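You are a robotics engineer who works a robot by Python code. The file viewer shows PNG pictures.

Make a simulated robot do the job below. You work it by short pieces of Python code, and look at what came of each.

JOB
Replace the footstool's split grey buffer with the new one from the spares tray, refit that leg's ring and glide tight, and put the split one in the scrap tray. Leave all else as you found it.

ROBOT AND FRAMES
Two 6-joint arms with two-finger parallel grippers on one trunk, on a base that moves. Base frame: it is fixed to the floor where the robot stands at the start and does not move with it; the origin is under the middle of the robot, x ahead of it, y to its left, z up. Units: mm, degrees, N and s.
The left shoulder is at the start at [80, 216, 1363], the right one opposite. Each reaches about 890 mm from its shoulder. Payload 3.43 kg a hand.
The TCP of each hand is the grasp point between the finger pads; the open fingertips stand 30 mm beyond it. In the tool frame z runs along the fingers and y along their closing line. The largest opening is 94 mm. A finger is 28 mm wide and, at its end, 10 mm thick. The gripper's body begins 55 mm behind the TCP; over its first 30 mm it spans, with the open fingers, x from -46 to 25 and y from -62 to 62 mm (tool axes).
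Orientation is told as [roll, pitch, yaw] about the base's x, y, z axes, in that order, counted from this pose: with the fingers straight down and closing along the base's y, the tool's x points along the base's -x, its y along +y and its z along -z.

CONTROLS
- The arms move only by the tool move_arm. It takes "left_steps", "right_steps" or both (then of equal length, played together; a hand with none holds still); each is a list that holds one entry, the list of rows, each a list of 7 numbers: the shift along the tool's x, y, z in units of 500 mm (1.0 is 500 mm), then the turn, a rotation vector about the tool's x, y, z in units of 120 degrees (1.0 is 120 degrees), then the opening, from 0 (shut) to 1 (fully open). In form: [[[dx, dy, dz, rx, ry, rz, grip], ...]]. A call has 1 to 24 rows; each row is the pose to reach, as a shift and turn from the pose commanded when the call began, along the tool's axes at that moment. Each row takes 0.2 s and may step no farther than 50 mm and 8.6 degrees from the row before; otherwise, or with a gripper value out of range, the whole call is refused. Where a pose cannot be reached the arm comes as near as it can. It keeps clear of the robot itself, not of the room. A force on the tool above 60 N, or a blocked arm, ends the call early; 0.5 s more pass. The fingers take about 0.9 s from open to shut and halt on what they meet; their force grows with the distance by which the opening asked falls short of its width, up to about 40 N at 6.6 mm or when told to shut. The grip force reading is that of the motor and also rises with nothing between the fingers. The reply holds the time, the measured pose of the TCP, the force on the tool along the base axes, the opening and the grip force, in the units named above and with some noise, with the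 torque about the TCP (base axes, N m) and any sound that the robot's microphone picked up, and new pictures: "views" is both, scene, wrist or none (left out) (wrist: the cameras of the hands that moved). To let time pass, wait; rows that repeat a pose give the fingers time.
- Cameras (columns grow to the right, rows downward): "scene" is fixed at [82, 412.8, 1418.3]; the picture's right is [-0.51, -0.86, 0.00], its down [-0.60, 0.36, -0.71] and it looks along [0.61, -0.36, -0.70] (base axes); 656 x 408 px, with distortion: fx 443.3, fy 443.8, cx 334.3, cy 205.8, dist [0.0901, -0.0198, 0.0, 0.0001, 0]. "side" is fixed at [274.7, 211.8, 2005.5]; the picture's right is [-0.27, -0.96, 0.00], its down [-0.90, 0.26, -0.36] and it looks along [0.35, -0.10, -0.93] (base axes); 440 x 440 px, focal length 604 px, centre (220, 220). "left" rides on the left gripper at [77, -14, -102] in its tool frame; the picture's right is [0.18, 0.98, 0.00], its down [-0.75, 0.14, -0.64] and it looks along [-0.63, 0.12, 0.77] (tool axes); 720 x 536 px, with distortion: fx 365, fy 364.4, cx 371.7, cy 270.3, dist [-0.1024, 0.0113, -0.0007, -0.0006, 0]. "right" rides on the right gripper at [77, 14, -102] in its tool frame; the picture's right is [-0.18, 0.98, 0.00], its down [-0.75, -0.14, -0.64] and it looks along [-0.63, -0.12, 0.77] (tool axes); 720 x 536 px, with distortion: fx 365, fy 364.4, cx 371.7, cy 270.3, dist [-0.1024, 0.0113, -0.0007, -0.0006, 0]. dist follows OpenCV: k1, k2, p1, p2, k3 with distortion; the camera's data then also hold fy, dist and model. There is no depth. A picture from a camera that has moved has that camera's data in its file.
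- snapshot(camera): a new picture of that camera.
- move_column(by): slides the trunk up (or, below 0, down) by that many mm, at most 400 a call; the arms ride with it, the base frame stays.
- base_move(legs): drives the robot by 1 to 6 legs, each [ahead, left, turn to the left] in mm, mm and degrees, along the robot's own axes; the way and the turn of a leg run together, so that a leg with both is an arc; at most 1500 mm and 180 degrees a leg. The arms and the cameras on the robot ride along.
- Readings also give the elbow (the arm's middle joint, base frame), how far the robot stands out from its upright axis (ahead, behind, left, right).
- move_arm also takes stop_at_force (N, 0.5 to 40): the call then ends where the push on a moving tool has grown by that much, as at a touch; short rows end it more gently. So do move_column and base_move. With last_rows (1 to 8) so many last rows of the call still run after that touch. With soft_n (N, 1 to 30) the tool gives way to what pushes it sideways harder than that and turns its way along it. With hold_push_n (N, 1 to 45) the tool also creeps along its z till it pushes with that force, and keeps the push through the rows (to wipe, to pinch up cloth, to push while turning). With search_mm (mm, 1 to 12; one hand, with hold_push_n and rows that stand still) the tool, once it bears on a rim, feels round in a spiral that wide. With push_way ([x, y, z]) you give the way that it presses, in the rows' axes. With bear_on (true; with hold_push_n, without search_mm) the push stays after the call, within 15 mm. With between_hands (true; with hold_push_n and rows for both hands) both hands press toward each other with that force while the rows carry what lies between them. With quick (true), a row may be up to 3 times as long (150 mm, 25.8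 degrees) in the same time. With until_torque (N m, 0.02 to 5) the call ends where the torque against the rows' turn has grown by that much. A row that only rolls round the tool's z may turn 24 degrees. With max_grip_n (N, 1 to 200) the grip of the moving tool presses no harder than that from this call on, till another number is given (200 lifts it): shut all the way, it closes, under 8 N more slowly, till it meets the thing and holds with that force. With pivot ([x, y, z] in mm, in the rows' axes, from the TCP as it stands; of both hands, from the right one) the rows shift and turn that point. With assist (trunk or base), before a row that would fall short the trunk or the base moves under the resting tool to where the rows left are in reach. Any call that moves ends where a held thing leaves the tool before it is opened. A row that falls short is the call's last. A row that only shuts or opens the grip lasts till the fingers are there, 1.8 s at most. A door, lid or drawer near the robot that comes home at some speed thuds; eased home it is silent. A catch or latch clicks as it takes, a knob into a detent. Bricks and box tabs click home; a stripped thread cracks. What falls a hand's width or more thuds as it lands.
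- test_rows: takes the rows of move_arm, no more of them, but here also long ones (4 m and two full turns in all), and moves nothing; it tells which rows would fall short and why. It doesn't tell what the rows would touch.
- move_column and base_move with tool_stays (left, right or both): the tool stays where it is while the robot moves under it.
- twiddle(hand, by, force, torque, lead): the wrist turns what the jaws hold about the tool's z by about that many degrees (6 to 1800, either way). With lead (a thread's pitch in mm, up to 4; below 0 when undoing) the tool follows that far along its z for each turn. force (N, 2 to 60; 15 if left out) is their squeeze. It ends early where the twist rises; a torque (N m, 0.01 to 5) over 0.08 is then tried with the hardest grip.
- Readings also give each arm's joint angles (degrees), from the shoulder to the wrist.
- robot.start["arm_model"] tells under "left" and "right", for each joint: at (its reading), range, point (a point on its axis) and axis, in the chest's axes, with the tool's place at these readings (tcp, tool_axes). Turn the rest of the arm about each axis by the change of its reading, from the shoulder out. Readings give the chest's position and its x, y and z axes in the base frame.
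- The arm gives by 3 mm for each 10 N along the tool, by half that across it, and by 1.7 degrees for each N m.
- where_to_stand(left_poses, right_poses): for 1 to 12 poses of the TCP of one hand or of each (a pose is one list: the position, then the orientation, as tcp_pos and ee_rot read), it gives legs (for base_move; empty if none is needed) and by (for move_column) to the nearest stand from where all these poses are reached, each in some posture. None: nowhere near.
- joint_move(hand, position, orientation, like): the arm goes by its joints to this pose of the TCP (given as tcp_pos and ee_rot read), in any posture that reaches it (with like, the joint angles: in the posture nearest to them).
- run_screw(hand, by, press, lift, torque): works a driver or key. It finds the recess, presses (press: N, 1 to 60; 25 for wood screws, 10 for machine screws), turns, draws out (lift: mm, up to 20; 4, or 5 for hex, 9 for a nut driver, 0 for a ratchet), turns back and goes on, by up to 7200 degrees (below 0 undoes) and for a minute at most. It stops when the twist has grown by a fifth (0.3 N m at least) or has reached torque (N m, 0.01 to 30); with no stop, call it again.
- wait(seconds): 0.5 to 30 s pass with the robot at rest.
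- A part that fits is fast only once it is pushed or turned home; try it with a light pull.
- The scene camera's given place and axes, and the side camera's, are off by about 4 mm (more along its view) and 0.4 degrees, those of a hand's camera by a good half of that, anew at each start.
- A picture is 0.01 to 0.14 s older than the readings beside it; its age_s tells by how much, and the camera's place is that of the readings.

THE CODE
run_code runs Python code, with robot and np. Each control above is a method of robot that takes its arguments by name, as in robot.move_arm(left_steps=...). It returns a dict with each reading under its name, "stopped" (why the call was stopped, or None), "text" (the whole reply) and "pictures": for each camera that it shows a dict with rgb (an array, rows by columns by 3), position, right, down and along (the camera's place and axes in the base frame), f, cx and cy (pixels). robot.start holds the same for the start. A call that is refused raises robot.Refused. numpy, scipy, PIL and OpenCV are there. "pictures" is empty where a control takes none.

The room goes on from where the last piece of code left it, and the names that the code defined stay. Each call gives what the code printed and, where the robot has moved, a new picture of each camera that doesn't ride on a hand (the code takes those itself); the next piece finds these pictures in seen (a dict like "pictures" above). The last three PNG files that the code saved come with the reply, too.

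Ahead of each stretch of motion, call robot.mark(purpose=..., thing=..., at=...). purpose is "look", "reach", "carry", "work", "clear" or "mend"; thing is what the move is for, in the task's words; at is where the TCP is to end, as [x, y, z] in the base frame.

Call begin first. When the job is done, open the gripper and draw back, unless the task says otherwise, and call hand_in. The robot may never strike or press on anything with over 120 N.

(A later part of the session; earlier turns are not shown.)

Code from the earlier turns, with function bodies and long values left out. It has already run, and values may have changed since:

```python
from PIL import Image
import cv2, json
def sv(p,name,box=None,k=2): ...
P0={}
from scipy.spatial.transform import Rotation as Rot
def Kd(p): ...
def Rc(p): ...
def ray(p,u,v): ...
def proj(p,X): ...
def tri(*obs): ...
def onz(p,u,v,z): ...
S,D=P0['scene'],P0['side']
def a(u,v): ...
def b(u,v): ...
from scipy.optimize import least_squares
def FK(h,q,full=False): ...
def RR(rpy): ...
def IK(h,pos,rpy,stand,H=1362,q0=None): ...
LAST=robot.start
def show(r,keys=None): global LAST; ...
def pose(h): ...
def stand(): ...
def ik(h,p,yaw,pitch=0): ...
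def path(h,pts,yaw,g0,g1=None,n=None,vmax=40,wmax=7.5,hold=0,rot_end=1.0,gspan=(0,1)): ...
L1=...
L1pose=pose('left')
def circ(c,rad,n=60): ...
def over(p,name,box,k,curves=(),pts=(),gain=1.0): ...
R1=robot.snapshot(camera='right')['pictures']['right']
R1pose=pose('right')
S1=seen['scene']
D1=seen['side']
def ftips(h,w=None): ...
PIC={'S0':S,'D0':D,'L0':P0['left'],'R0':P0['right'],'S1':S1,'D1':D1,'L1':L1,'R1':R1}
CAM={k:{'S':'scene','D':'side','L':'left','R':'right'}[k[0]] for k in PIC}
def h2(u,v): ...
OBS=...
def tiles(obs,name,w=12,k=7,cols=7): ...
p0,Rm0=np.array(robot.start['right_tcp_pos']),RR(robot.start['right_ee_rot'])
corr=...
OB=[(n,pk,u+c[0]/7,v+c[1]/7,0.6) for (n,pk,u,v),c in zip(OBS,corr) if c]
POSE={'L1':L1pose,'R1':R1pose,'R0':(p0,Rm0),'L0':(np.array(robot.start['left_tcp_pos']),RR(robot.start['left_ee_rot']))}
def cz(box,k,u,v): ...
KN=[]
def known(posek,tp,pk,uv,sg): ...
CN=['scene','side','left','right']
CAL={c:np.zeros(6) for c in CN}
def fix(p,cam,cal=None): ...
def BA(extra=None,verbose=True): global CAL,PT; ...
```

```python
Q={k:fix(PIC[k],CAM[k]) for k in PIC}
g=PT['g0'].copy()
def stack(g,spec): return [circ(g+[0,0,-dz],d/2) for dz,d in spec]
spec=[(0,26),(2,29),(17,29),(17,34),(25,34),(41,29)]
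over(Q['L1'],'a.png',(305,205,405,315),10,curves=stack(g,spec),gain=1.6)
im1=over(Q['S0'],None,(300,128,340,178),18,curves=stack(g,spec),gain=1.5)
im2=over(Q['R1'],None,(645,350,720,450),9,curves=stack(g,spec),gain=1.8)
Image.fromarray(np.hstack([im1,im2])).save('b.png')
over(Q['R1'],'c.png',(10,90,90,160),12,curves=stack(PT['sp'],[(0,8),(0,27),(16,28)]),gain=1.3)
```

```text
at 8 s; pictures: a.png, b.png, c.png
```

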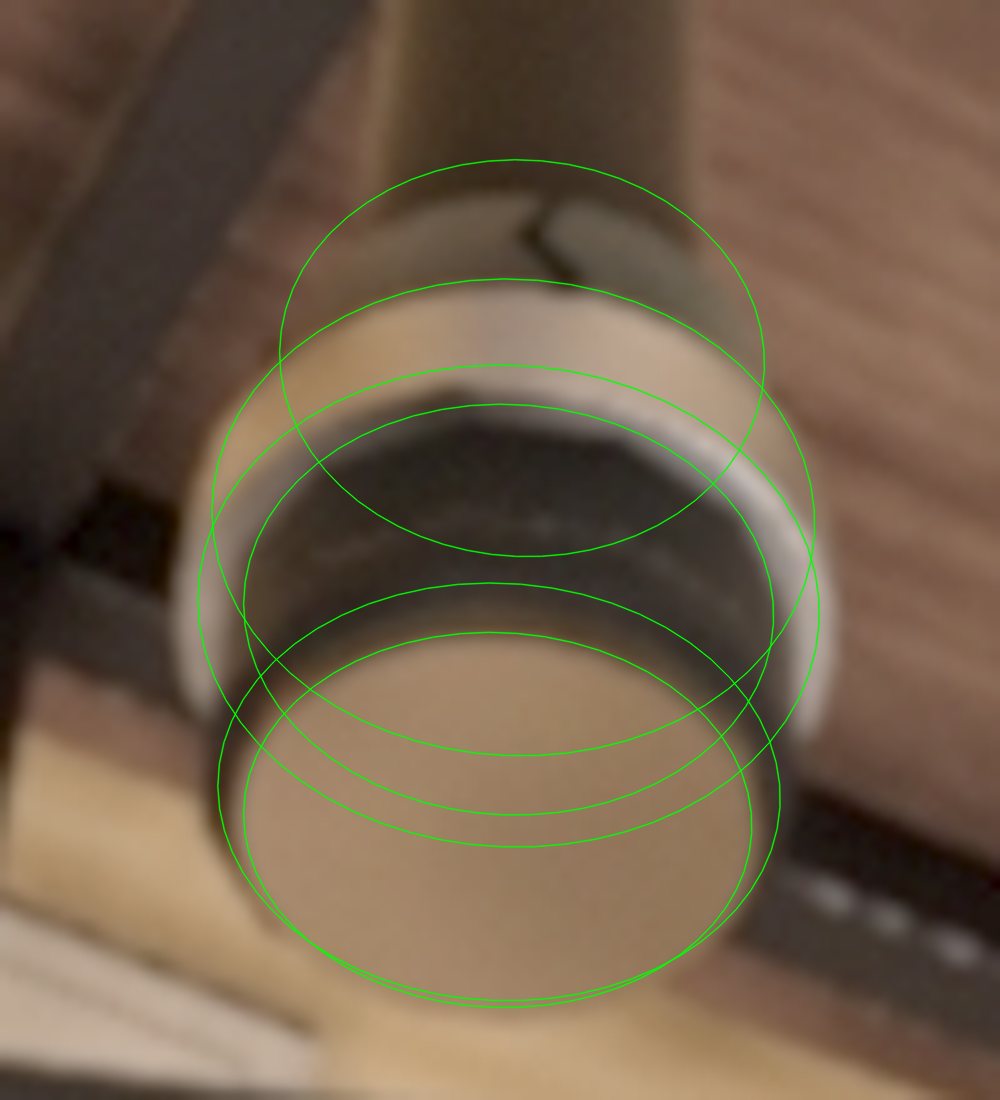

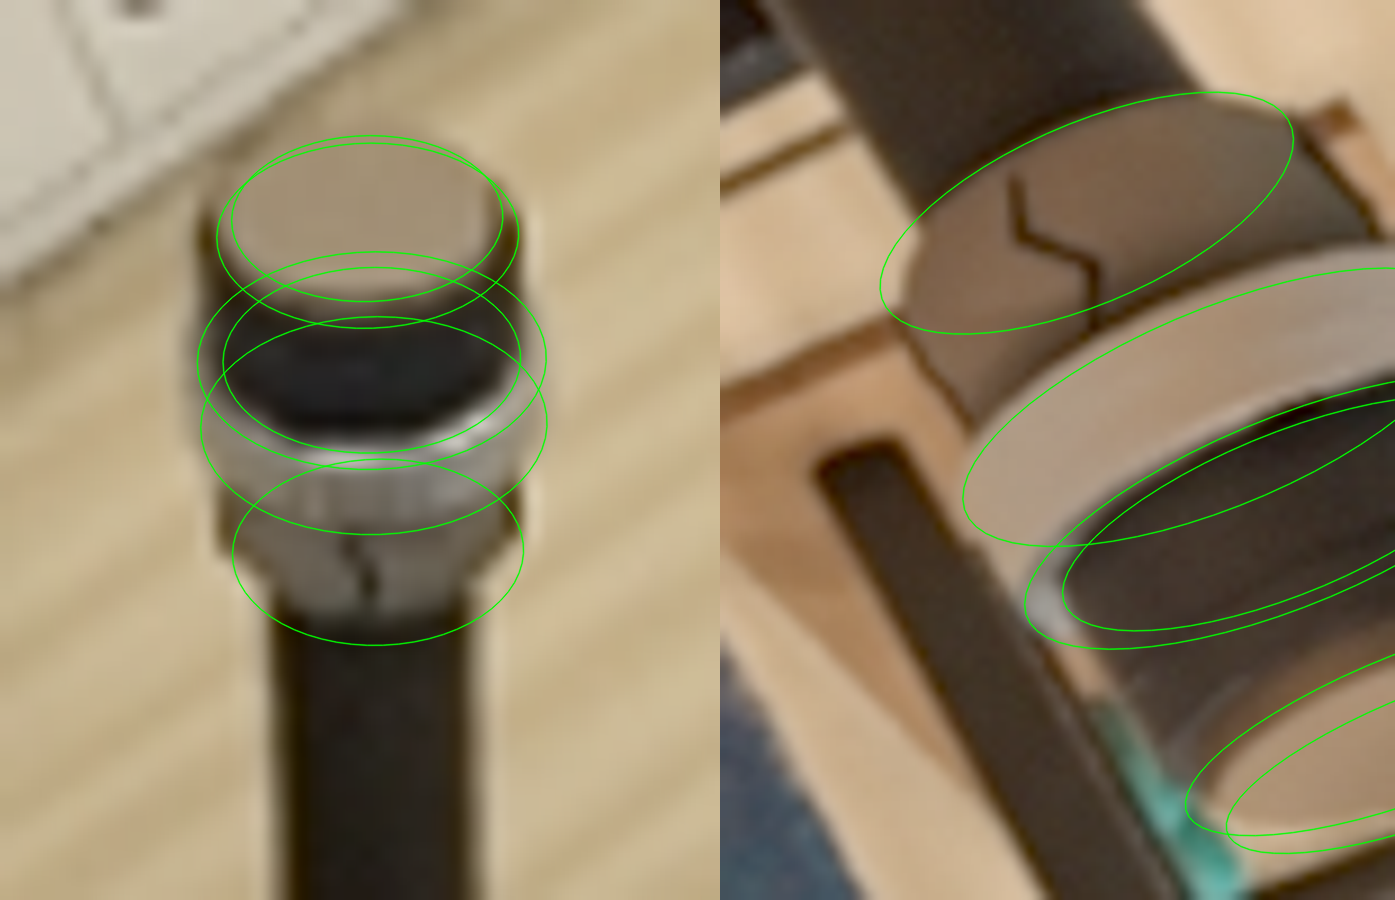

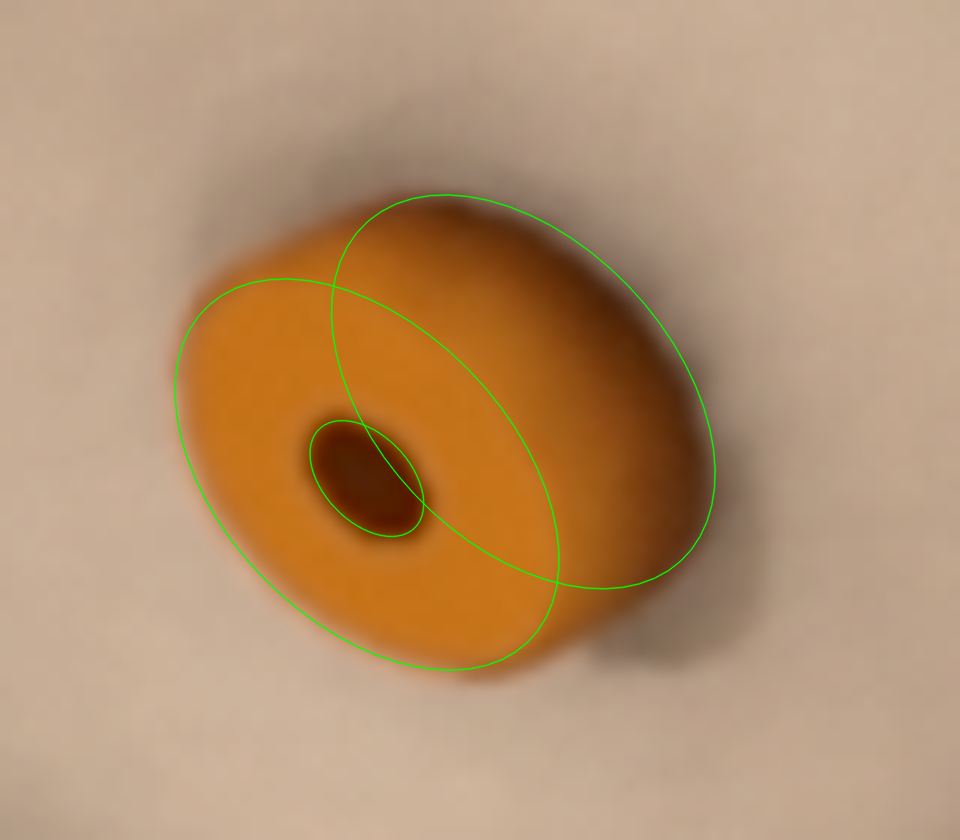

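```python
def brief(r):
    global LAST; LAST={**LAST,**{k:v for k,v in r.items() if k!='pictures'}}
    skip=('elbow','stands out','chest','trunk travel','robot x','joints allow')
    print('\n'.join(l for l in r['text'].split('\n') if not any(s in l for s in skip))); return r
def snap(h,key):
    p=robot.snapshot(camera=h)['pictures'][h];PIC[key]=p;CAM[key]=h
    if h in('left','right'): POSE[key]=pose(h)
    Q[key]=fix(p,h);return Q[key]
spec=[(0,27),(2,30.5),(14.5,30.5),(14.5,36),(22.5,36),(37,30)]
robot.mark(purpose='reach',thing='glide on the leg with the split grey buffer',at=[631.7,119.6,967])
rows=path('left',[(618,108,979),(631.7,119.6,967)],41,1,0.5,vmax=20,hold=1)
r=brief(robot.move_arm(left_steps=[rows]))
q=snap('left','L2')
over(q,'a.png',(270,130,470,300),6,curves=stack(g,spec),pts=ftips('left')[:4],gain=1.6)
q=snap('scene','S2')
over(q,'b.png',(285,100,365,180),12,curves=stack(g,spec),pts=ftips('left')[:4],gain=1.6)
```

```text
clock: 8.9
left_tcp_pos: [630.4, 118.5, 966.7]
left_ee_rot: [0.4, -0.2, 40.9]
left_ft_force: [-0.6, -0.5, -0.3]
left_torque: [-0.01, 0.03, 0.03]
left_width: 47.5
left_gripper_force: 0.1
left_joint angles: [-20.2, 45.9, 0.0, 56.9, -0.4, -102.7, 0.9]
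right_tcp_pos: [763.3, -65.2, 925.4]
right_ee_rot: [-0.1, 0.0, 74.0]
right_ft_force: [0.8, 0.5, 0.2]
right_torque: [-0.01, 0.02, -0.02]
right_width: 66.1
right_gripper_force: 0.0
right_joint angles: [-2.0, 21.6, 0.0, 91.7, -0.1, -113.3, -11.9]
at 9 s; pictures: scene, side, a.png, b.png
```

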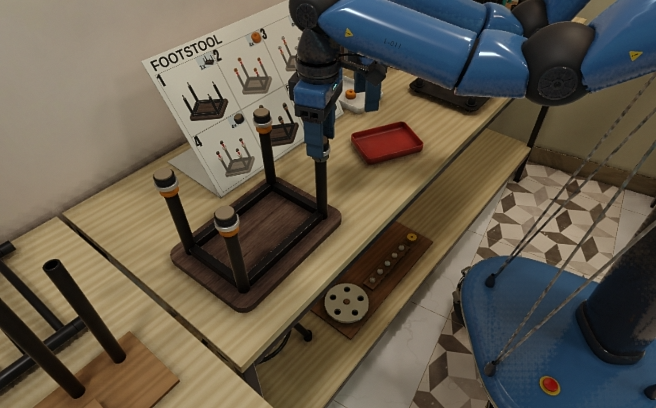

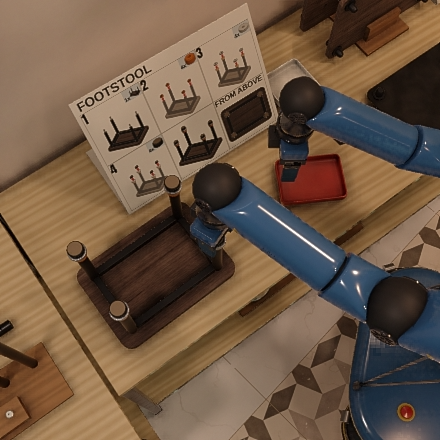

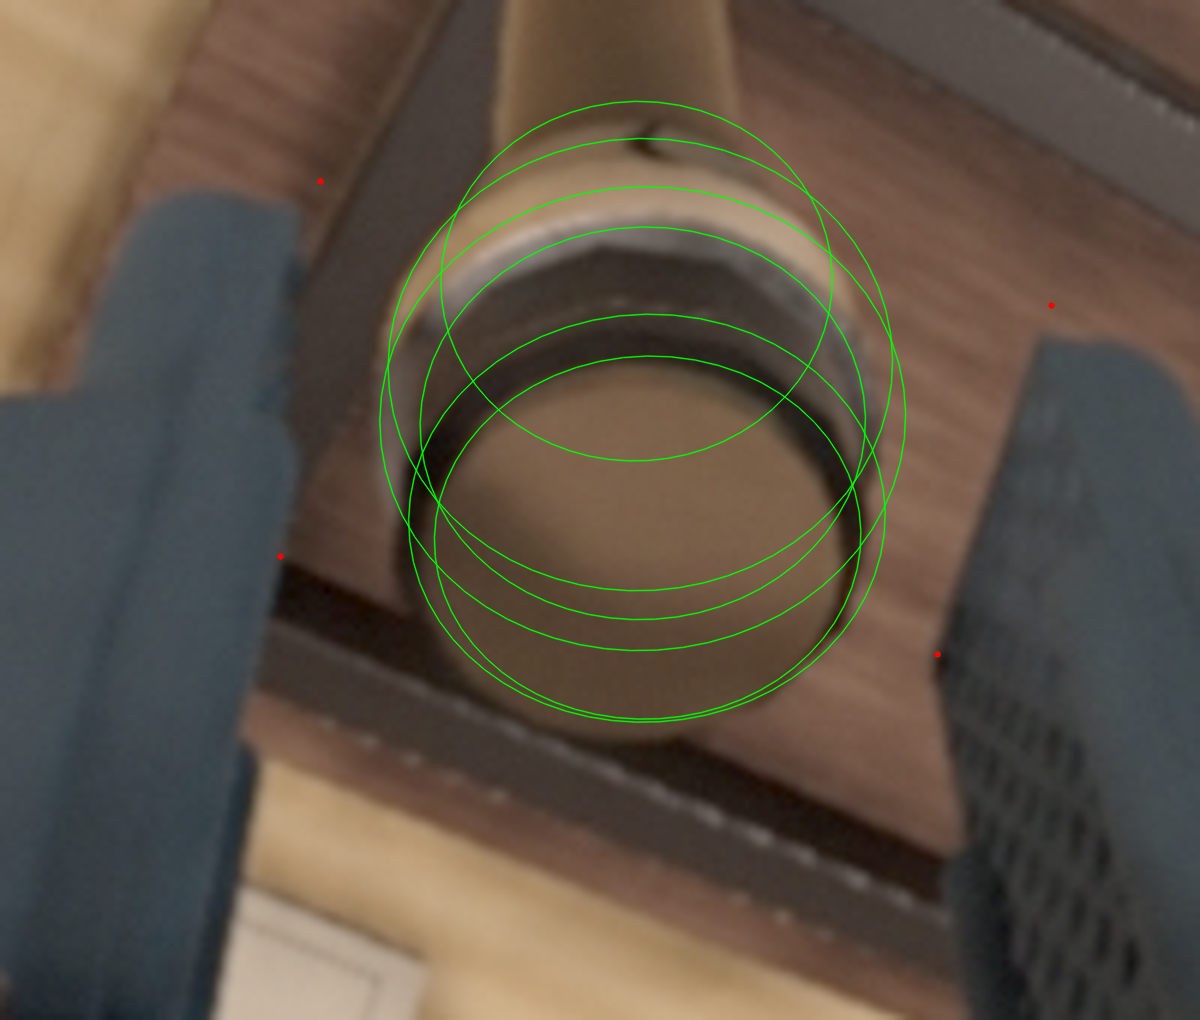

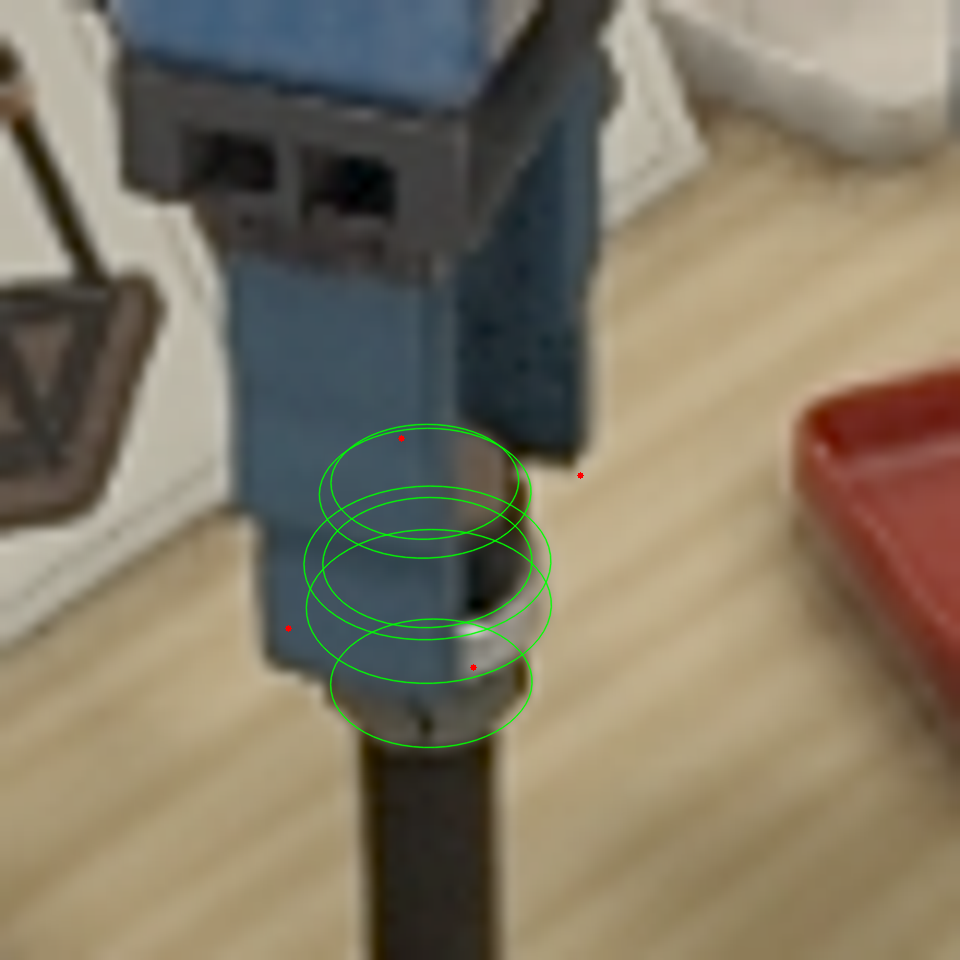

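```python
def gray(p): return cv2.cvtColor(p['rgb'].astype(np.uint8),cv2.COLOR_RGB2GRAY).astype(np.float32)
def shift(p,q,box,m=12):
    x0,y0,x1,y1=box;T=gray(p)[y0:y1,x0:x1];I=gray(q)[max(0,y0-m):y1+m,x0-m:x1+m]
    c=cv2.matchTemplate(I,T,cv2.TM_CCOEFF_NORMED);j,i=np.unravel_index(c.argmax(),c.shape)
    def sub(a,b,c): return .5*(a-c)/(a-2*b+c)
    try: return round(i-m+sub(*c[j,i-1:i+2]),2),round(j-min(m,y0)+sub(*c[j-1:j+2,i]),2),round(float(c.max()),2)
    except: return i-m,j-m,float(c.max())
ps=[PIC['L0'],PIC['L1'],PIC['L2']]+[robot.snapshot(camera='left')['pictures']['left'] for i in range(3)]
for p in ps:
    print([tuple(map(float,shift(PIC['L1'],p,bx))) for bx in [(350,490,500,524),(158,315,195,348),(265,328,302,360),(505,352,542,385),(585,358,620,392)]],p['position'],p['along'],p['age_s'])
for p in ps[3:]: print(shift(PIC['L2'],p,(330,150,420,260)))
print(shift(PIC['R0'],PIC['R1'],(270,485,400,524)))
Image.fromarray(np.vstack([ps[1]['rgb'],ps[-1]['rgb']])).save('a.png')
```

```text
[(-0.0, -0.03, 1.0), (-7.95, 6.45, 0.69), (-0.25, 0.31, 0.25), (4.19, -9.13, 0.47), (-7.0, -12.0, 0.4353971779346466)] [295.3 364.8 976.8] [ 0.6306  0.1187 -0.7669] 0.119
[(0.0, -0.02, 1.0), (-0.0, 0.04, 1.0), (-0.01, 0.02, 1.0), (0.0, -0.01, 1.0), (-0.0, -0.0, 1.0)] [ 541.2   23.1 1087.6] [ 0.3973  0.5034 -0.7674] 0.124
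[(-0.01, -0.04, 1.0), (0.03, 0.09, 0.99), (0.01, 0.06, 0.98), (0.13, -0.11, 0.95), (-0.01, -0.03, 0.96)] [ 582.2   56.5 1067.8] [ 0.3979  0.5062 -0.765 ] 0.129
[(-0.01, -0.03, 1.0), (0.01, 0.1, 0.99), (-0.02, 0.07, 0.98), (0.15, -0.06, 0.95), (0.01, -0.05, 0.96)] [ 582.2   56.5 1067.8] [ 0.3979  0.5062 -0.765 ] 0.129
[(-0.01, -0.03, 1.0), (0.01, 0.11, 0.99), (-0.01, 0.07, 0.98), (0.17, -0.09, 0.95), (-0.0, -0.03, 0.95)] [ 582.2   56.5 1067.8] [ 0.3979  0.5062 -0.765 ] 0.129
[(-0.01, -0.03, 1.0), (0.01, 0.1, 0.99), (0.01, 0.06, 0.98), (0.14, -0.1, 0.95), (-0.01, -0.02, 0.96)] [ 582.2   56.5 1067.8] [ 0.3979  0.5062 -0.765 ] 0.129
(np.float64(-0.0), np.float64(-0.0), 1.0)
(np.float64(-0.0), np.float64(-0.01), 1.0)
(np.float64(0.0), np.float64(-0.0), 1.0)
(np.float64(-0.01), np.float64(0.01), 1.0)
at 9 s; pictures: a.png
```

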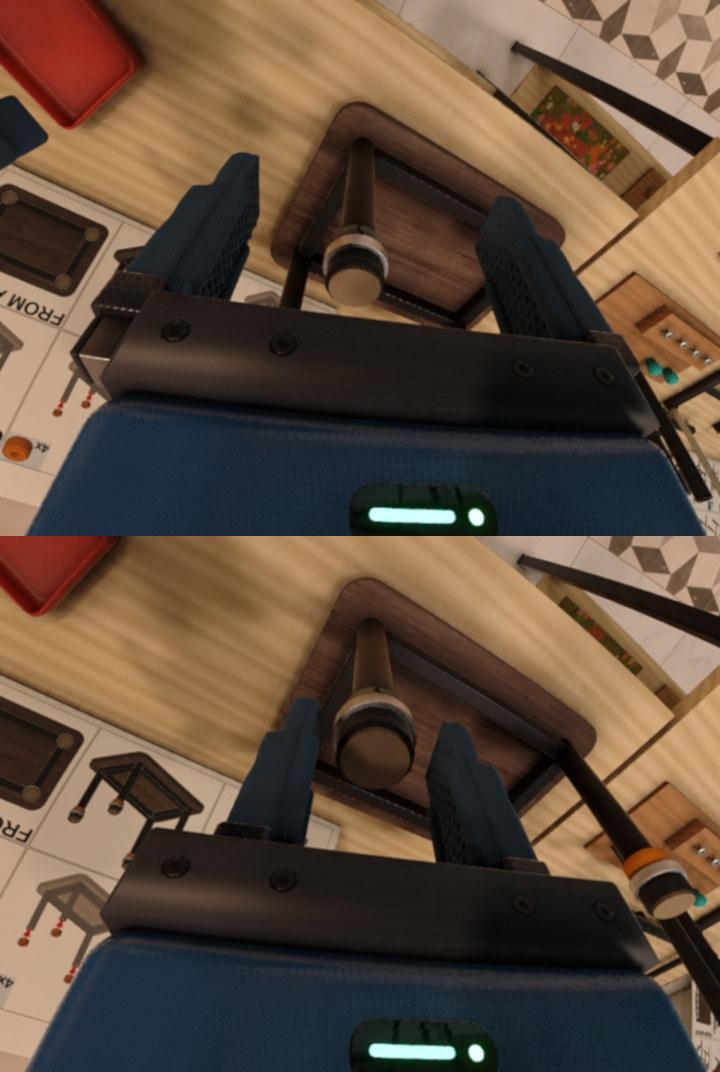

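```python
for k in ['L0','L1','L2','R0','R1']:
    p,R=POSE[k];c=PIC[k]
    print(k,(R.T@(c['position']-p)).round(2),(R.T@c['along']).round(4),(R.T@c['right']).round(4))
rr=robot.snapshot(camera='left');print(rr['text']);print(rr.keys())
print(LAST['left_tcp_pos'],LAST['left_ee_rot'])
```

```text
L0 [  76.23  -15.89 -102.93] [-0.6308  0.1163  0.7671] [0.1827 0.9831 0.0012]
L1 [  79.03  -14.25 -101.65] [-0.6307  0.1186  0.767 ] [ 1.845e-01  9.829e-01 -3.000e-04]
L2 [  76.67  -14.6  -101.47] [-0.6295  0.1167  0.768 ] [1.827e-01 9.832e-01 2.000e-04]
R0 [  78.08   12.82 -101.59] [-0.6315 -0.1179  0.7663] [-0.185   0.9827 -0.0014]
R1 [  77.4    14.35 -102.13] [-0.6295 -0.1192  0.7677] [-0.1842  0.9829  0.0016]
taken
dict_keys(['stopped', 'text', 'taken', 'pictures'])
[630.4, 118.5, 966.7] [0.4, -0.2, 40.9]
at 9 s; pictures: none, as the robot has not moved
```

```python
MOUNT={}
for h,sg in(('left',-1),('right',1)):
    al=np.array([-.6305,-sg*.1185,.7671]);ri=np.array([-sg*.1843,.9829,0]);al/=np.linalg.norm(al);ri-=al*(ri@al);ri/=np.linalg.norm(ri)
    MOUNT[h]=(np.array([77.3,sg*14.3,-102.]),np.array([ri,np.cross(al,ri),al]))
def toolcam(k,cal=None):
    h=CAM[k];q=dict(PIC[k]);q['position']=MOUNT[h][0];q['right'],q['down'],q['along']=MOUNT[h][1];return fix(q,h,cal)
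def worldcam(k,cal=None,e=np.zeros(6)):
    if CAM[k][0]=='s': return fix(PIC[k],CAM[k],cal)
    q=toolcam(k,cal);p,R=POSE[k];p=p+R@e[:3];R=R@Rot.from_rotvec(np.radians(e[3:])).as_matrix()
    q['position']=p+R@q['position']
    for n in('right','down','along'): q[n]=R@q[n]
    return q
def fit_ell(k,uv,r,w=6,n=48,arc=None,sign=1,chan=None):
    pass
OB2=[('C','L2',64,741-536),('D','L2',10,795-536),('bc','L2',673,692-536),('g0','L2',375,760-536)]
tiles([o for o in OB2],'a.png',w=40,k=4,cols=4)
over(Q['L2'],'b.png',(300,150,460,290),8,gain=1.8)
```

```text
at 9 s; pictures: a.png, b.png
```

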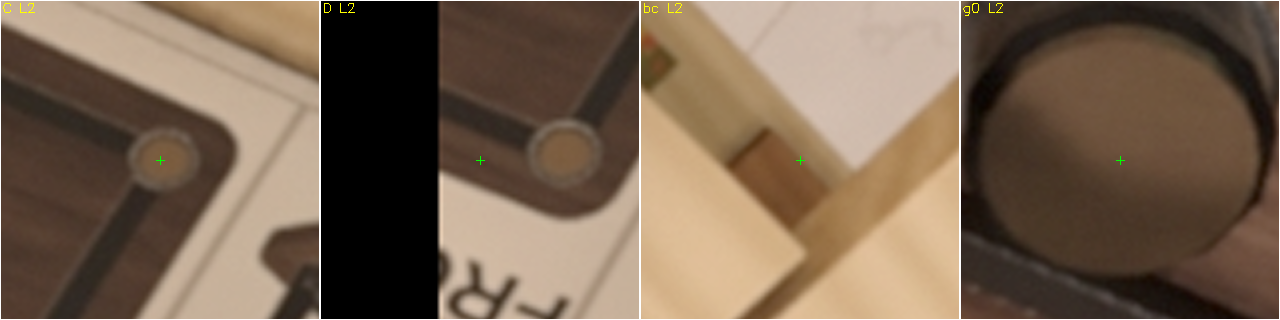

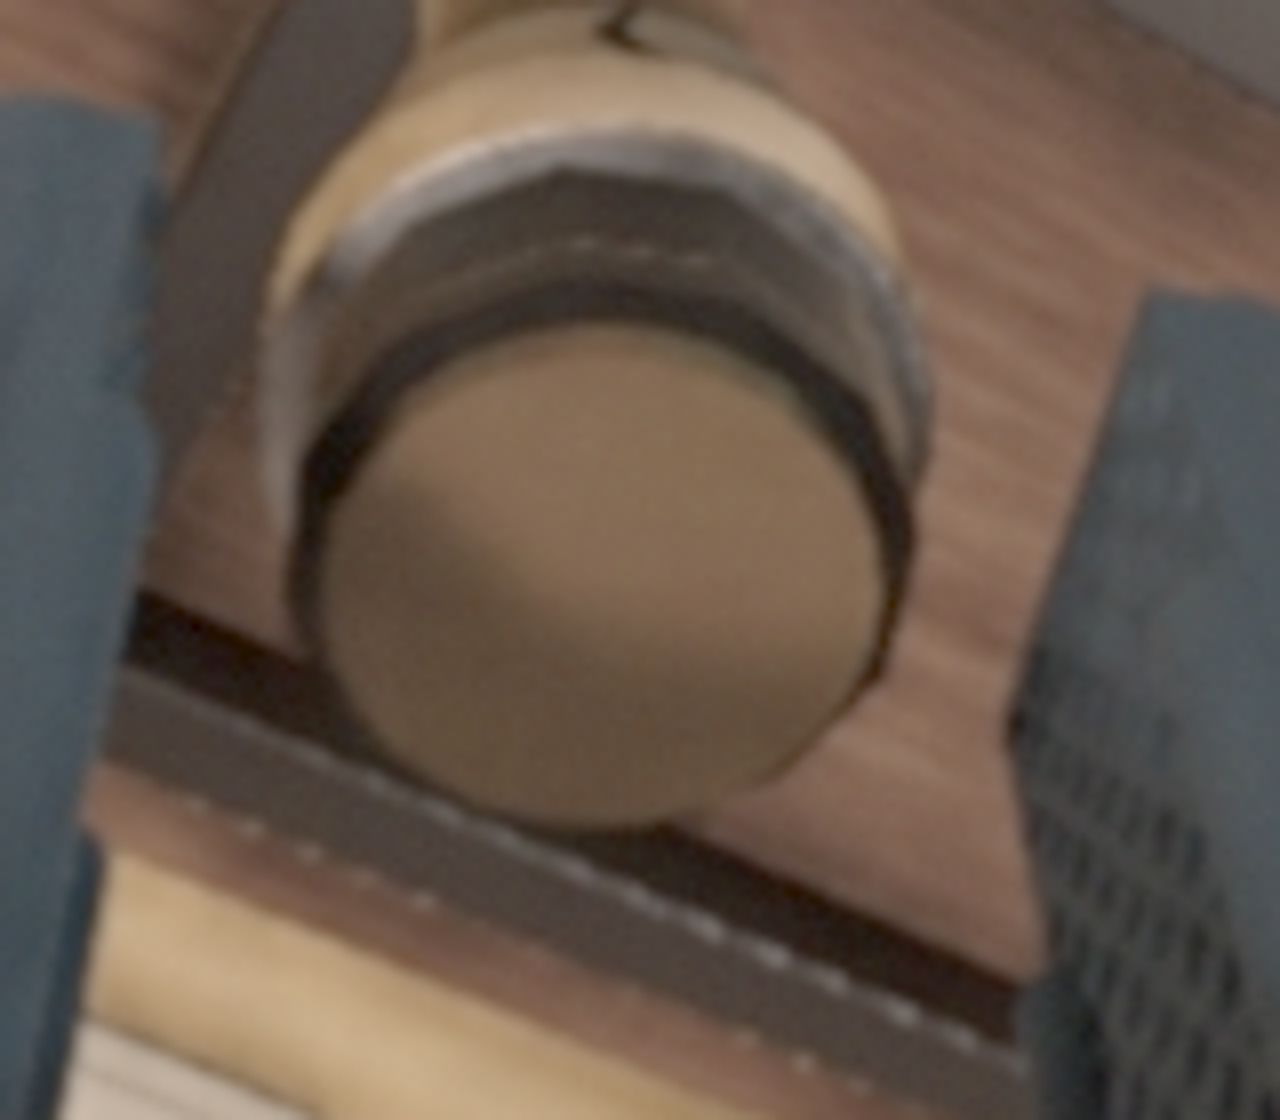

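```python
OB=[o for o in OB if not(o[0]=='g0' and o[1]=='L1')]
OB+=[('C','L2',64+4/4,205-1/4,.6),('D','L2',10+84/4,259-8/4,.6),('bc','L2',673+7/4,156+97/4,.6)]
def ext(box,k,l,r,t,b_): return np.array([cz(box,k,l,0)[0],cz(box,k,r,0)[0],cz(box,k,0,t)[1],cz(box,k,0,b_)[1]])
ELL=[('g0','L1',ext((305,205),10,232,762,634,1020)),('g0','L2',ext((300,150),8,322,884,342,830))]
TIPS=[] # (pic, sx, sy, width, u, v)
for k,w,box,kk,L_ in [('L1',94.1,(220,130),4,[(1,-1,153,103),(-1,-1,157,340),(1,1,1108,268),(-1,1,1022,470)]),('L2',47.5,(300,150),8,[(1,-1,160,122),(1,1,1147,287),(-1,1,1007,728)]),('R1',66.1,(220,140),4,[(1,-1,253,222),(-1,-1,331,430),(1,1,921,110),(-1,1,932,350)]),('R0',94.1,(200,130),4,[(1,-1,207,286),(-1,-1,294,488),(1,1,1144,129),(-1,1,1143,368)])]:
    for sx,sy,u,v in L_: TIPS.append((k,sx,sy,w,*cz(box,kk,u,v)))
KN=[o for o in KN if o[1][0] in 'SD']
def ellext(q,c,rad): 
    e=proj(q,circ(c,rad,180));return np.array([e[:,0].min(),e[:,0].max(),e[:,1].min(),e[:,1].max()])
def BA2(verbose=True,spose=.6):
    global CAL,PT,EP,GE
    names=sorted({o[0] for o in OB});hk=sorted({o[1] for o in OB+ELL if CAM[o[1]][0]!='s'})
    X0=[PT[n] if n in PT else tri(*[(worldcam(pk),u,v) for n2,pk,u,v,s in OB if n2==n])[0] for n in names]
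    n0=24+3*len(names);n1=n0+6*len(hk)
    def un(x): return {c:x[6*i:6*i+6] for i,c in enumerate(CN)},{n:x[24+3*i:27+3*i] for i,n in enumerate(names)},{k:x[n0+6*i:n0+6*i+6] for i,k in enumerate(hk)},x[n1:]
    def f(x):
        cal,P,E,ge=un(x);Qq={k:worldcam(k,cal,E.get(k,np.zeros(6))) for k in {o[1] for o in OB+ELL+KN}};r=[]
        for n,pk,u,v,s in OB: r+=list((proj(Qq[pk],P[n])[0]-[u,v])/s)
        for X,pk,u,v,s in KN: r+=list((proj(Qq[pk],X)[0]-[u,v])/s)
        for k,sx,sy,w,u,v in TIPS: r+=list((proj(toolcam(k,cal),[sx*ge[1],sy*(w/2+ge[3]),ge[2]])[0]-[u,v])/.8)
        for n,k,e in ELL: r+=list((ellext(Qq[k],P[n],ge[0])-e)/.5)
        for c in CN: r+=list(cal[c]/(np.array([4,4,6,.4,.4,.4])*(1 if c[0]=='s' else .6)))
        for k in hk: r+=list(E[k]/np.array([spose]*3+[.1]*3))
        for g_ in ['g1','g2','g3']: r.append((P[g_][2]-P['g0'][2])/.4)
        r+=[(P['cc'][2]-P['cl'][2])/.7,(P['cc'][2]-P['bc'][2]-2)/1.5,(ge[1]-14)/.5,(ge[2]-30)/.5,ge[3]/.5]
        return np.array(r)
    s=least_squares(f,np.r_[np.concatenate([CAL[c] for c in CN]),np.ravel(X0),np.zeros(6*len(hk)),13.5,14,30,0],loss='soft_l1',f_scale=1.5)
    CAL,PT,EP,GE=un(s.x);sd=np.sqrt(np.diag(np.linalg.inv(s.jac.T@s.jac)));sc,sp,_,_=un(sd)
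    for k in PIC: Q[k]=worldcam(k,CAL,EP.get(k,np.zeros(6)))
    if verbose:
        print('cost',s.cost,'ge',GE.round(2))
        for c in CN: print(c,CAL[c].round(2),sc[c].round(2))
        for n in names: print(n,PT[n].round(1),sp[n].round(1))
        for k in hk: print(k,EP[k].round(2))
        print([(o[0],o[1],(s.fun[2*i:2*i+2]*o[4]).round(1).tolist()) for i,o in enumerate(OB) if np.abs(s.fun[2*i:2*i+2]).max()>1.5])
        i0=2*(len(OB)+len(KN));print((s.fun[i0:i0+2*len(TIPS)]*.8).round(1).reshape(-1,2).tolist());print((s.fun[i0+2*len(TIPS):][:4*len(ELL)]*.5).round(1))
BA2()
p,R=POSE['L2'];pe=p+R@EP['L2'][:3];print('glide in tool',(R.T@(PT['g0']-pe)).round(2))
g=PT['g0'].copy()
for uv in [(560,168),(725,190)]:
    X=onz(Q['L2'],*cz((300,150),8,*uv),g[2]-14.5)-g;print(np.hypot(*X[:2]),np.degrees(np.arctan2(X[1],X[0])))
```

```text
cost 27.59436139008664 ge [13.64 13.5  29.88  0.8 ]
scene [-0.36 -0.33 -1.43  1.    0.16 -0.12] [1.87 2.17 2.15 0.14 0.12 0.15]
side [-0.7  -2.49 -0.53  0.38  0.09  0.15] [3.17 3.44 2.97 0.16 0.15 0.14]
left [-2.3   2.88  2.29 -0.14 -0.06 -0.27] [0.38 0.52 1.1  0.15 0.13 0.11]
right [ 1.2   0.25 -0.91  0.21  0.07  0.41] [0.54 0.61 1.09 0.19 0.18 0.15]
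A [949.2 -87.5 772.4] [1.9 0.9 2. ]
B [978.1 -77.4 822.5] [2.2 0.9 2. ]
C [ 9.207e+02 -6.000e-01  7.704e+02] [2.8 1.  2.8]
D [948.2   9.4 822.1] [2.6 0.9 2.3]
bc [427.9 383.3 737.4] [0.9 0.8 1.5]
cc [ 944.4 -120.7  739.9] [1.7 1.  1.8]
cl [806.7 276.2 739.9] [1.8 1.2 1.9]
g0 [631.9 119.8 949.4] [0.7 0.7 1.2]
g1 [761.2 172.5 949.4] [1.5 1.1 1.2]
g2 [680.  377.1 949.3] [1.5 1.1 1.2]
g3 [550.6 324.8 949.4] [1.3 1.  1.2]
sp [1005.9 -181.2  756.4] [3.3 1.4 3.3]
wd [720.   -1.6 219.9] [3.9 2.5 7.1]
yg [ 838.7 -349.4  203.2] [6.2 6.3 9.9]
L0 [-0.19 -0.12 -0.1   0.01 -0.01  0.02]
L1 [ 0.5   0.07  0.09 -0.02  0.02  0.01]
L2 [-0.33  0.18  0.09 -0.02  0.04 -0.02]
R0 [-0.1   0.06 -0.03 -0.02 -0.04 -0.01]
R1 [ 0.1  -0.44 -0.32  0.07  0.01  0.01]
[]
[[0.5, -0.4], [-0.3, 0.8], [0.6, -0.9], [-0.8, 0.9], [0.0, -0.2], [0.1, 0.3], [-0.6, -0.2], [0.1, 0.2], [0.0, 0.3], [-0.2, 0.7], [0.2, -1.8], [-0.1, -0.2], [0.3, 0.1], [0.2, 0.5], [-0.1, -0.9]]
[ 0.   0.  -0.3  0.2 -0.3  0.3  0.7 -0.5]
glide in tool [-1.53 -0.31 17.26]
15.921514066356162 -121.64128082874664
15.866457243952313 -151.56593415097336
at 9 s; pictures: none, as the robot has not moved
```

```python
robot.mark(purpose='reach',thing='glide on the leg with the split grey buffer',at=[631.9,119.8,967.2])
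rows=path('left',[(631.9,119.8,967.2)],43.4,0.4,n=1)
rows+= [rows[-1][:6]+[0.0]]
r=brief(robot.move_arm(left_steps=[rows]))
q=snap('left','L3');q=Q['L3']=worldcam('L3')
over(q,'a.png',(270,130,470,300),5,curves=stack(g,spec),pts=ftips('left')[:4],gain=1.6)
```

```text
clock: 9.9
left_tcp_pos: [631.9, 119.8, 967.4]
left_ee_rot: [-0.1, 0.2, 43.5]
left_ft_force: [-0.7, -0.4, 0.2]
left_torque: [0.03, 0.01, 0.04]
left_width: 30.2
left_gripper_force: 40.2
left_joint angles: [-20.0, 46.6, 0.0, 55.7, 0.2, -102.5, 3.3]
right_tcp_pos: [763.1, -65.4, 925.7]
right_ee_rot: [-0.1, 0.0, 74.0]
right_ft_force: [0.1, 0.2, -0.5]
right_torque: [-0.01, 0.02, 0.01]
right_width: 66.1
right_gripper_force: 0.1
right_joint angles: [-2.0, 21.6, 0.0, 91.7, -0.1, -113.3, -11.9]
at 10 s; pictures: scene, side, a.png
```

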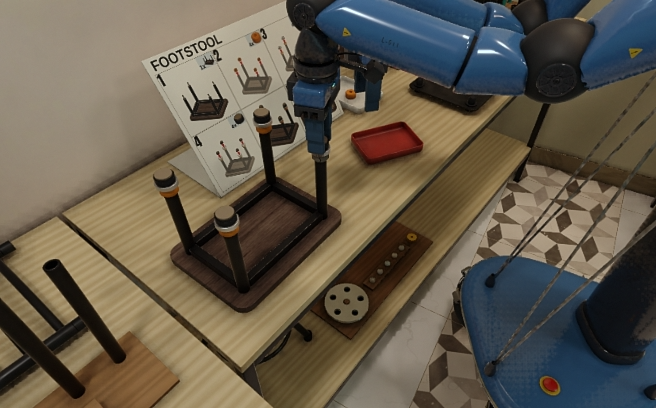

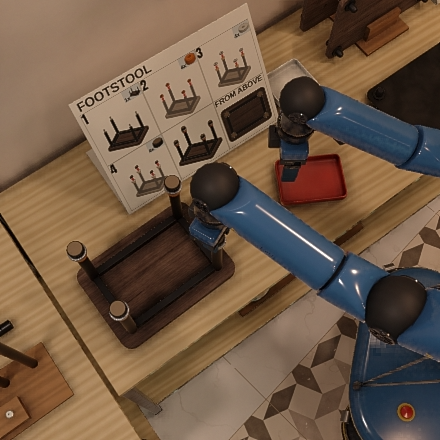

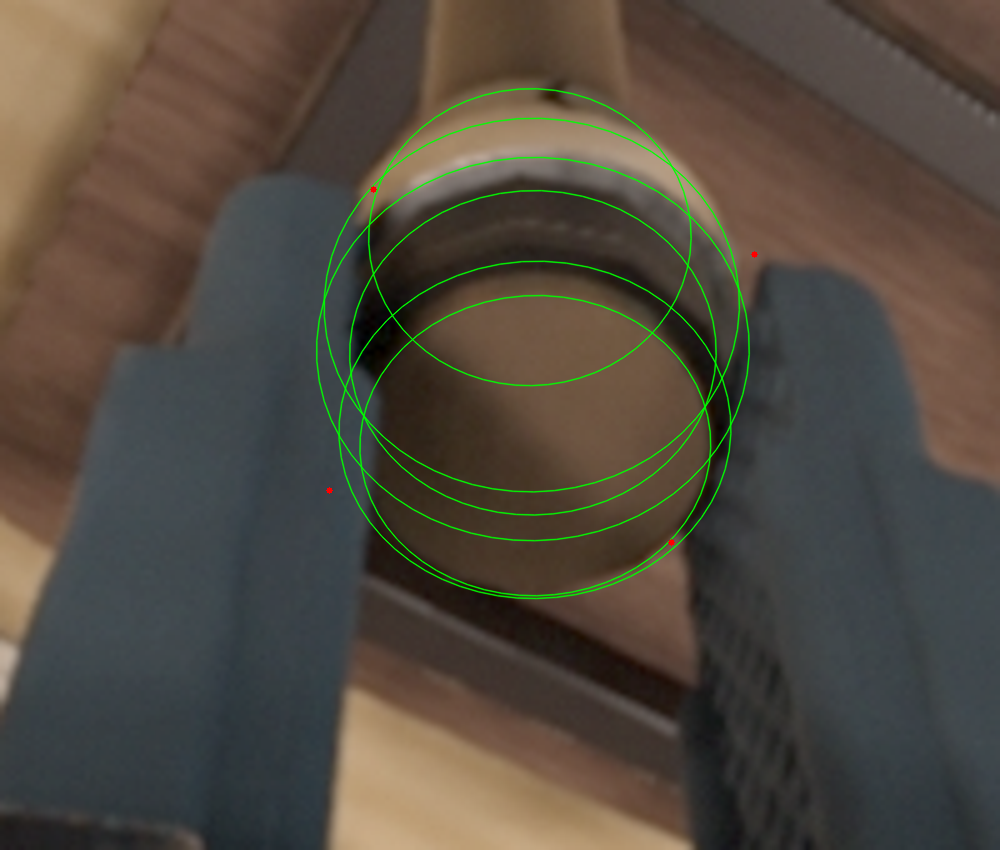

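```python
robot.mark(purpose='work',thing='glide (unscrew)',at=[631.9,119.8,967.4])
rows=[[0,0,0,0,0,-d/120,0] for d in (3,7,12,18)]
r=brief(robot.move_arm(left_steps=[rows]))
q=snap('side','D4');q=snap('left','L4');Q['L4']=worldcam('L4')
for bx in [(65,238,90,265),(106,298,132,325),(160,172,186,198)]: print(shift(PIC['D1'],PIC['D4'],bx))
over(Q['L4'],'a.png',(270,130,470,300),5,gain=1.6)
```

```text
clock: 11.1
left_tcp_pos: [631.8, 119.9, 967.5]
left_ee_rot: [-0.1, 0.2, 61.1]
left_ft_force: [-0.9, -1.0, 1.7]
left_torque: [0.02, -0.01, -0.1]
left_width: 30.2
left_gripper_force: 40.0
left_joint angles: [-20.0, 46.6, 0.0, 55.8, 0.2, -102.5, 21.0]
right_tcp_pos: [763.1, -65.4, 925.7]
right_ee_rot: [-0.1, 0.0, 74.0]
right_ft_force: [0.3, 0.4, 0.0]
right_torque: [0.0, 0.01, 0.04]
right_width: 66.1
right_gripper_force: 0.1
right_joint angles: [-2.0, 21.6, 0.0, 91.7, -0.1, -113.3, -11.9]
(np.float64(-0.0), np.float64(0.01), 1.0)
(np.float64(-0.02), np.float64(0.0), 0.99)
(np.float64(-0.01), np.float64(-0.0), 1.0)
at 11 s; pictures: scene, side, a.png
```

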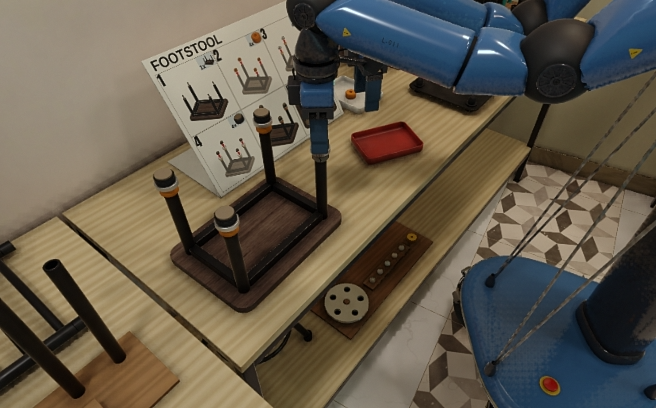

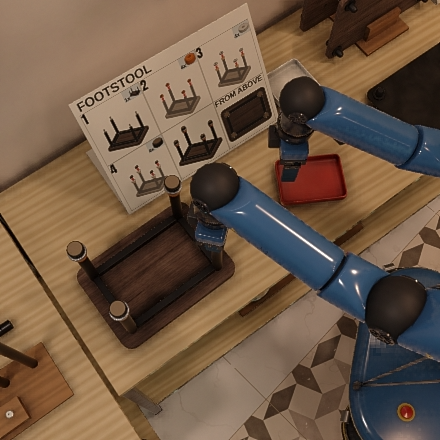

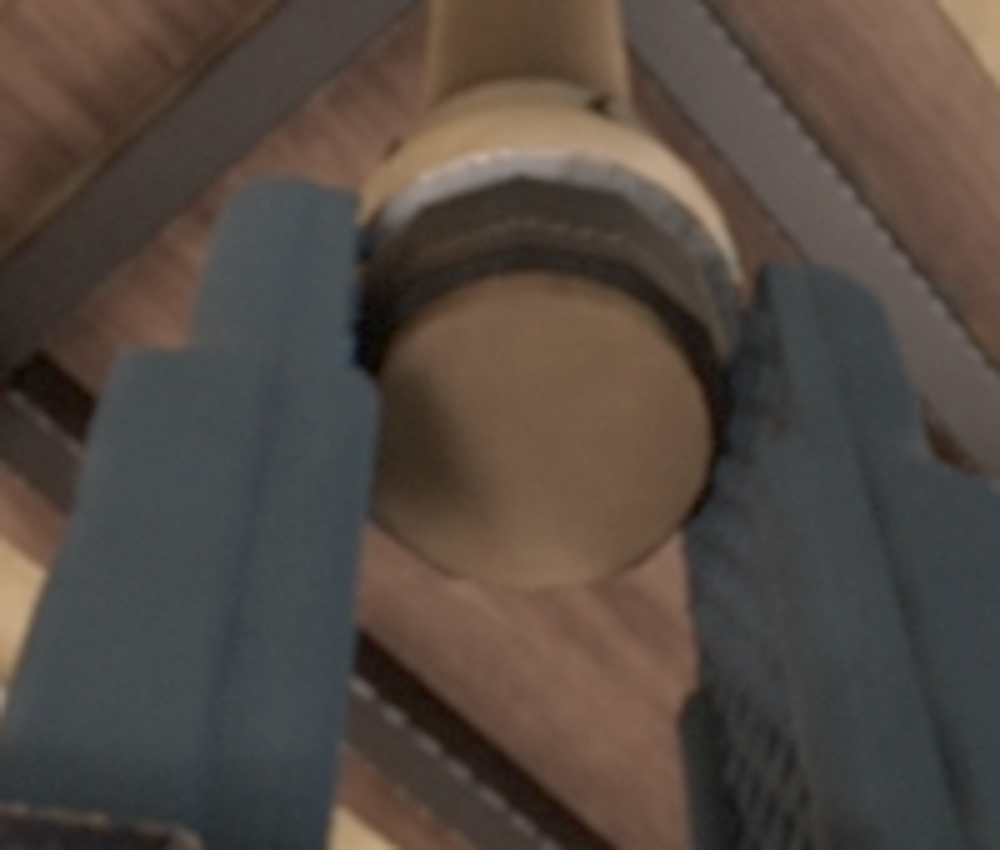

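```python
r=brief(robot.twiddle(hand='left',by=-540,force=25,torque=0.5,lead=-1.25))
q=snap('side','D5');q=snap('left','L5');Q['L5']=worldcam('L5')
for bx in [(65,238,90,265),(106,298,132,325),(160,172,186,198)]: print(shift(PIC['D1'],PIC['D5'],bx))
over(Q['L5'],'a.png',(270,130,470,300),5,gain=1.6)
q=snap('scene','S5');over(q,'b.png',(285,110,365,180),12,curves=stack(g,spec),gain=1.6)
```

```text
clock: 59.0
left_tcp_pos: [631.1, 121.0, 971.1]
left_ee_rot: [-0.8, 0.2, 61.7]
left_ft_force: [0.5, -0.7, 0.7]
left_mean force: [-0.01, 0.05, 0.27]
left_torque: [0.02, 0.03, 0.0]
left_width: 47.4
left_gripper_force: 0.0
left_joint angles: [-19.7, 46.6, 0.0, 56.4, 0.9, -102.9, 21.5]
right_tcp_pos: [763.3, -65.2, 925.6]
right_ee_rot: [-0.1, 0.0, 74.0]
right_ft_force: [0.2, -0.8, 0.2]
right_mean force: [-0.02, -0.01, -0.2]
right_torque: [-0.02, -0.03, 0.02]
right_width: 66.1
right_gripper_force: 0.1
right_joint angles: [-2.0, 21.6, 0.0, 91.7, -0.1, -113.3, -11.9]
fingers rolled: -540.0
strokes: 5
(np.float64(0.04), np.float64(0.04), 0.99)
(np.float64(0.05), np.float64(0.0), 0.97)
(np.float64(0.02), np.float64(-0.02), 0.99)
at 59 s; pictures: scene, side, a.png, b.png
```

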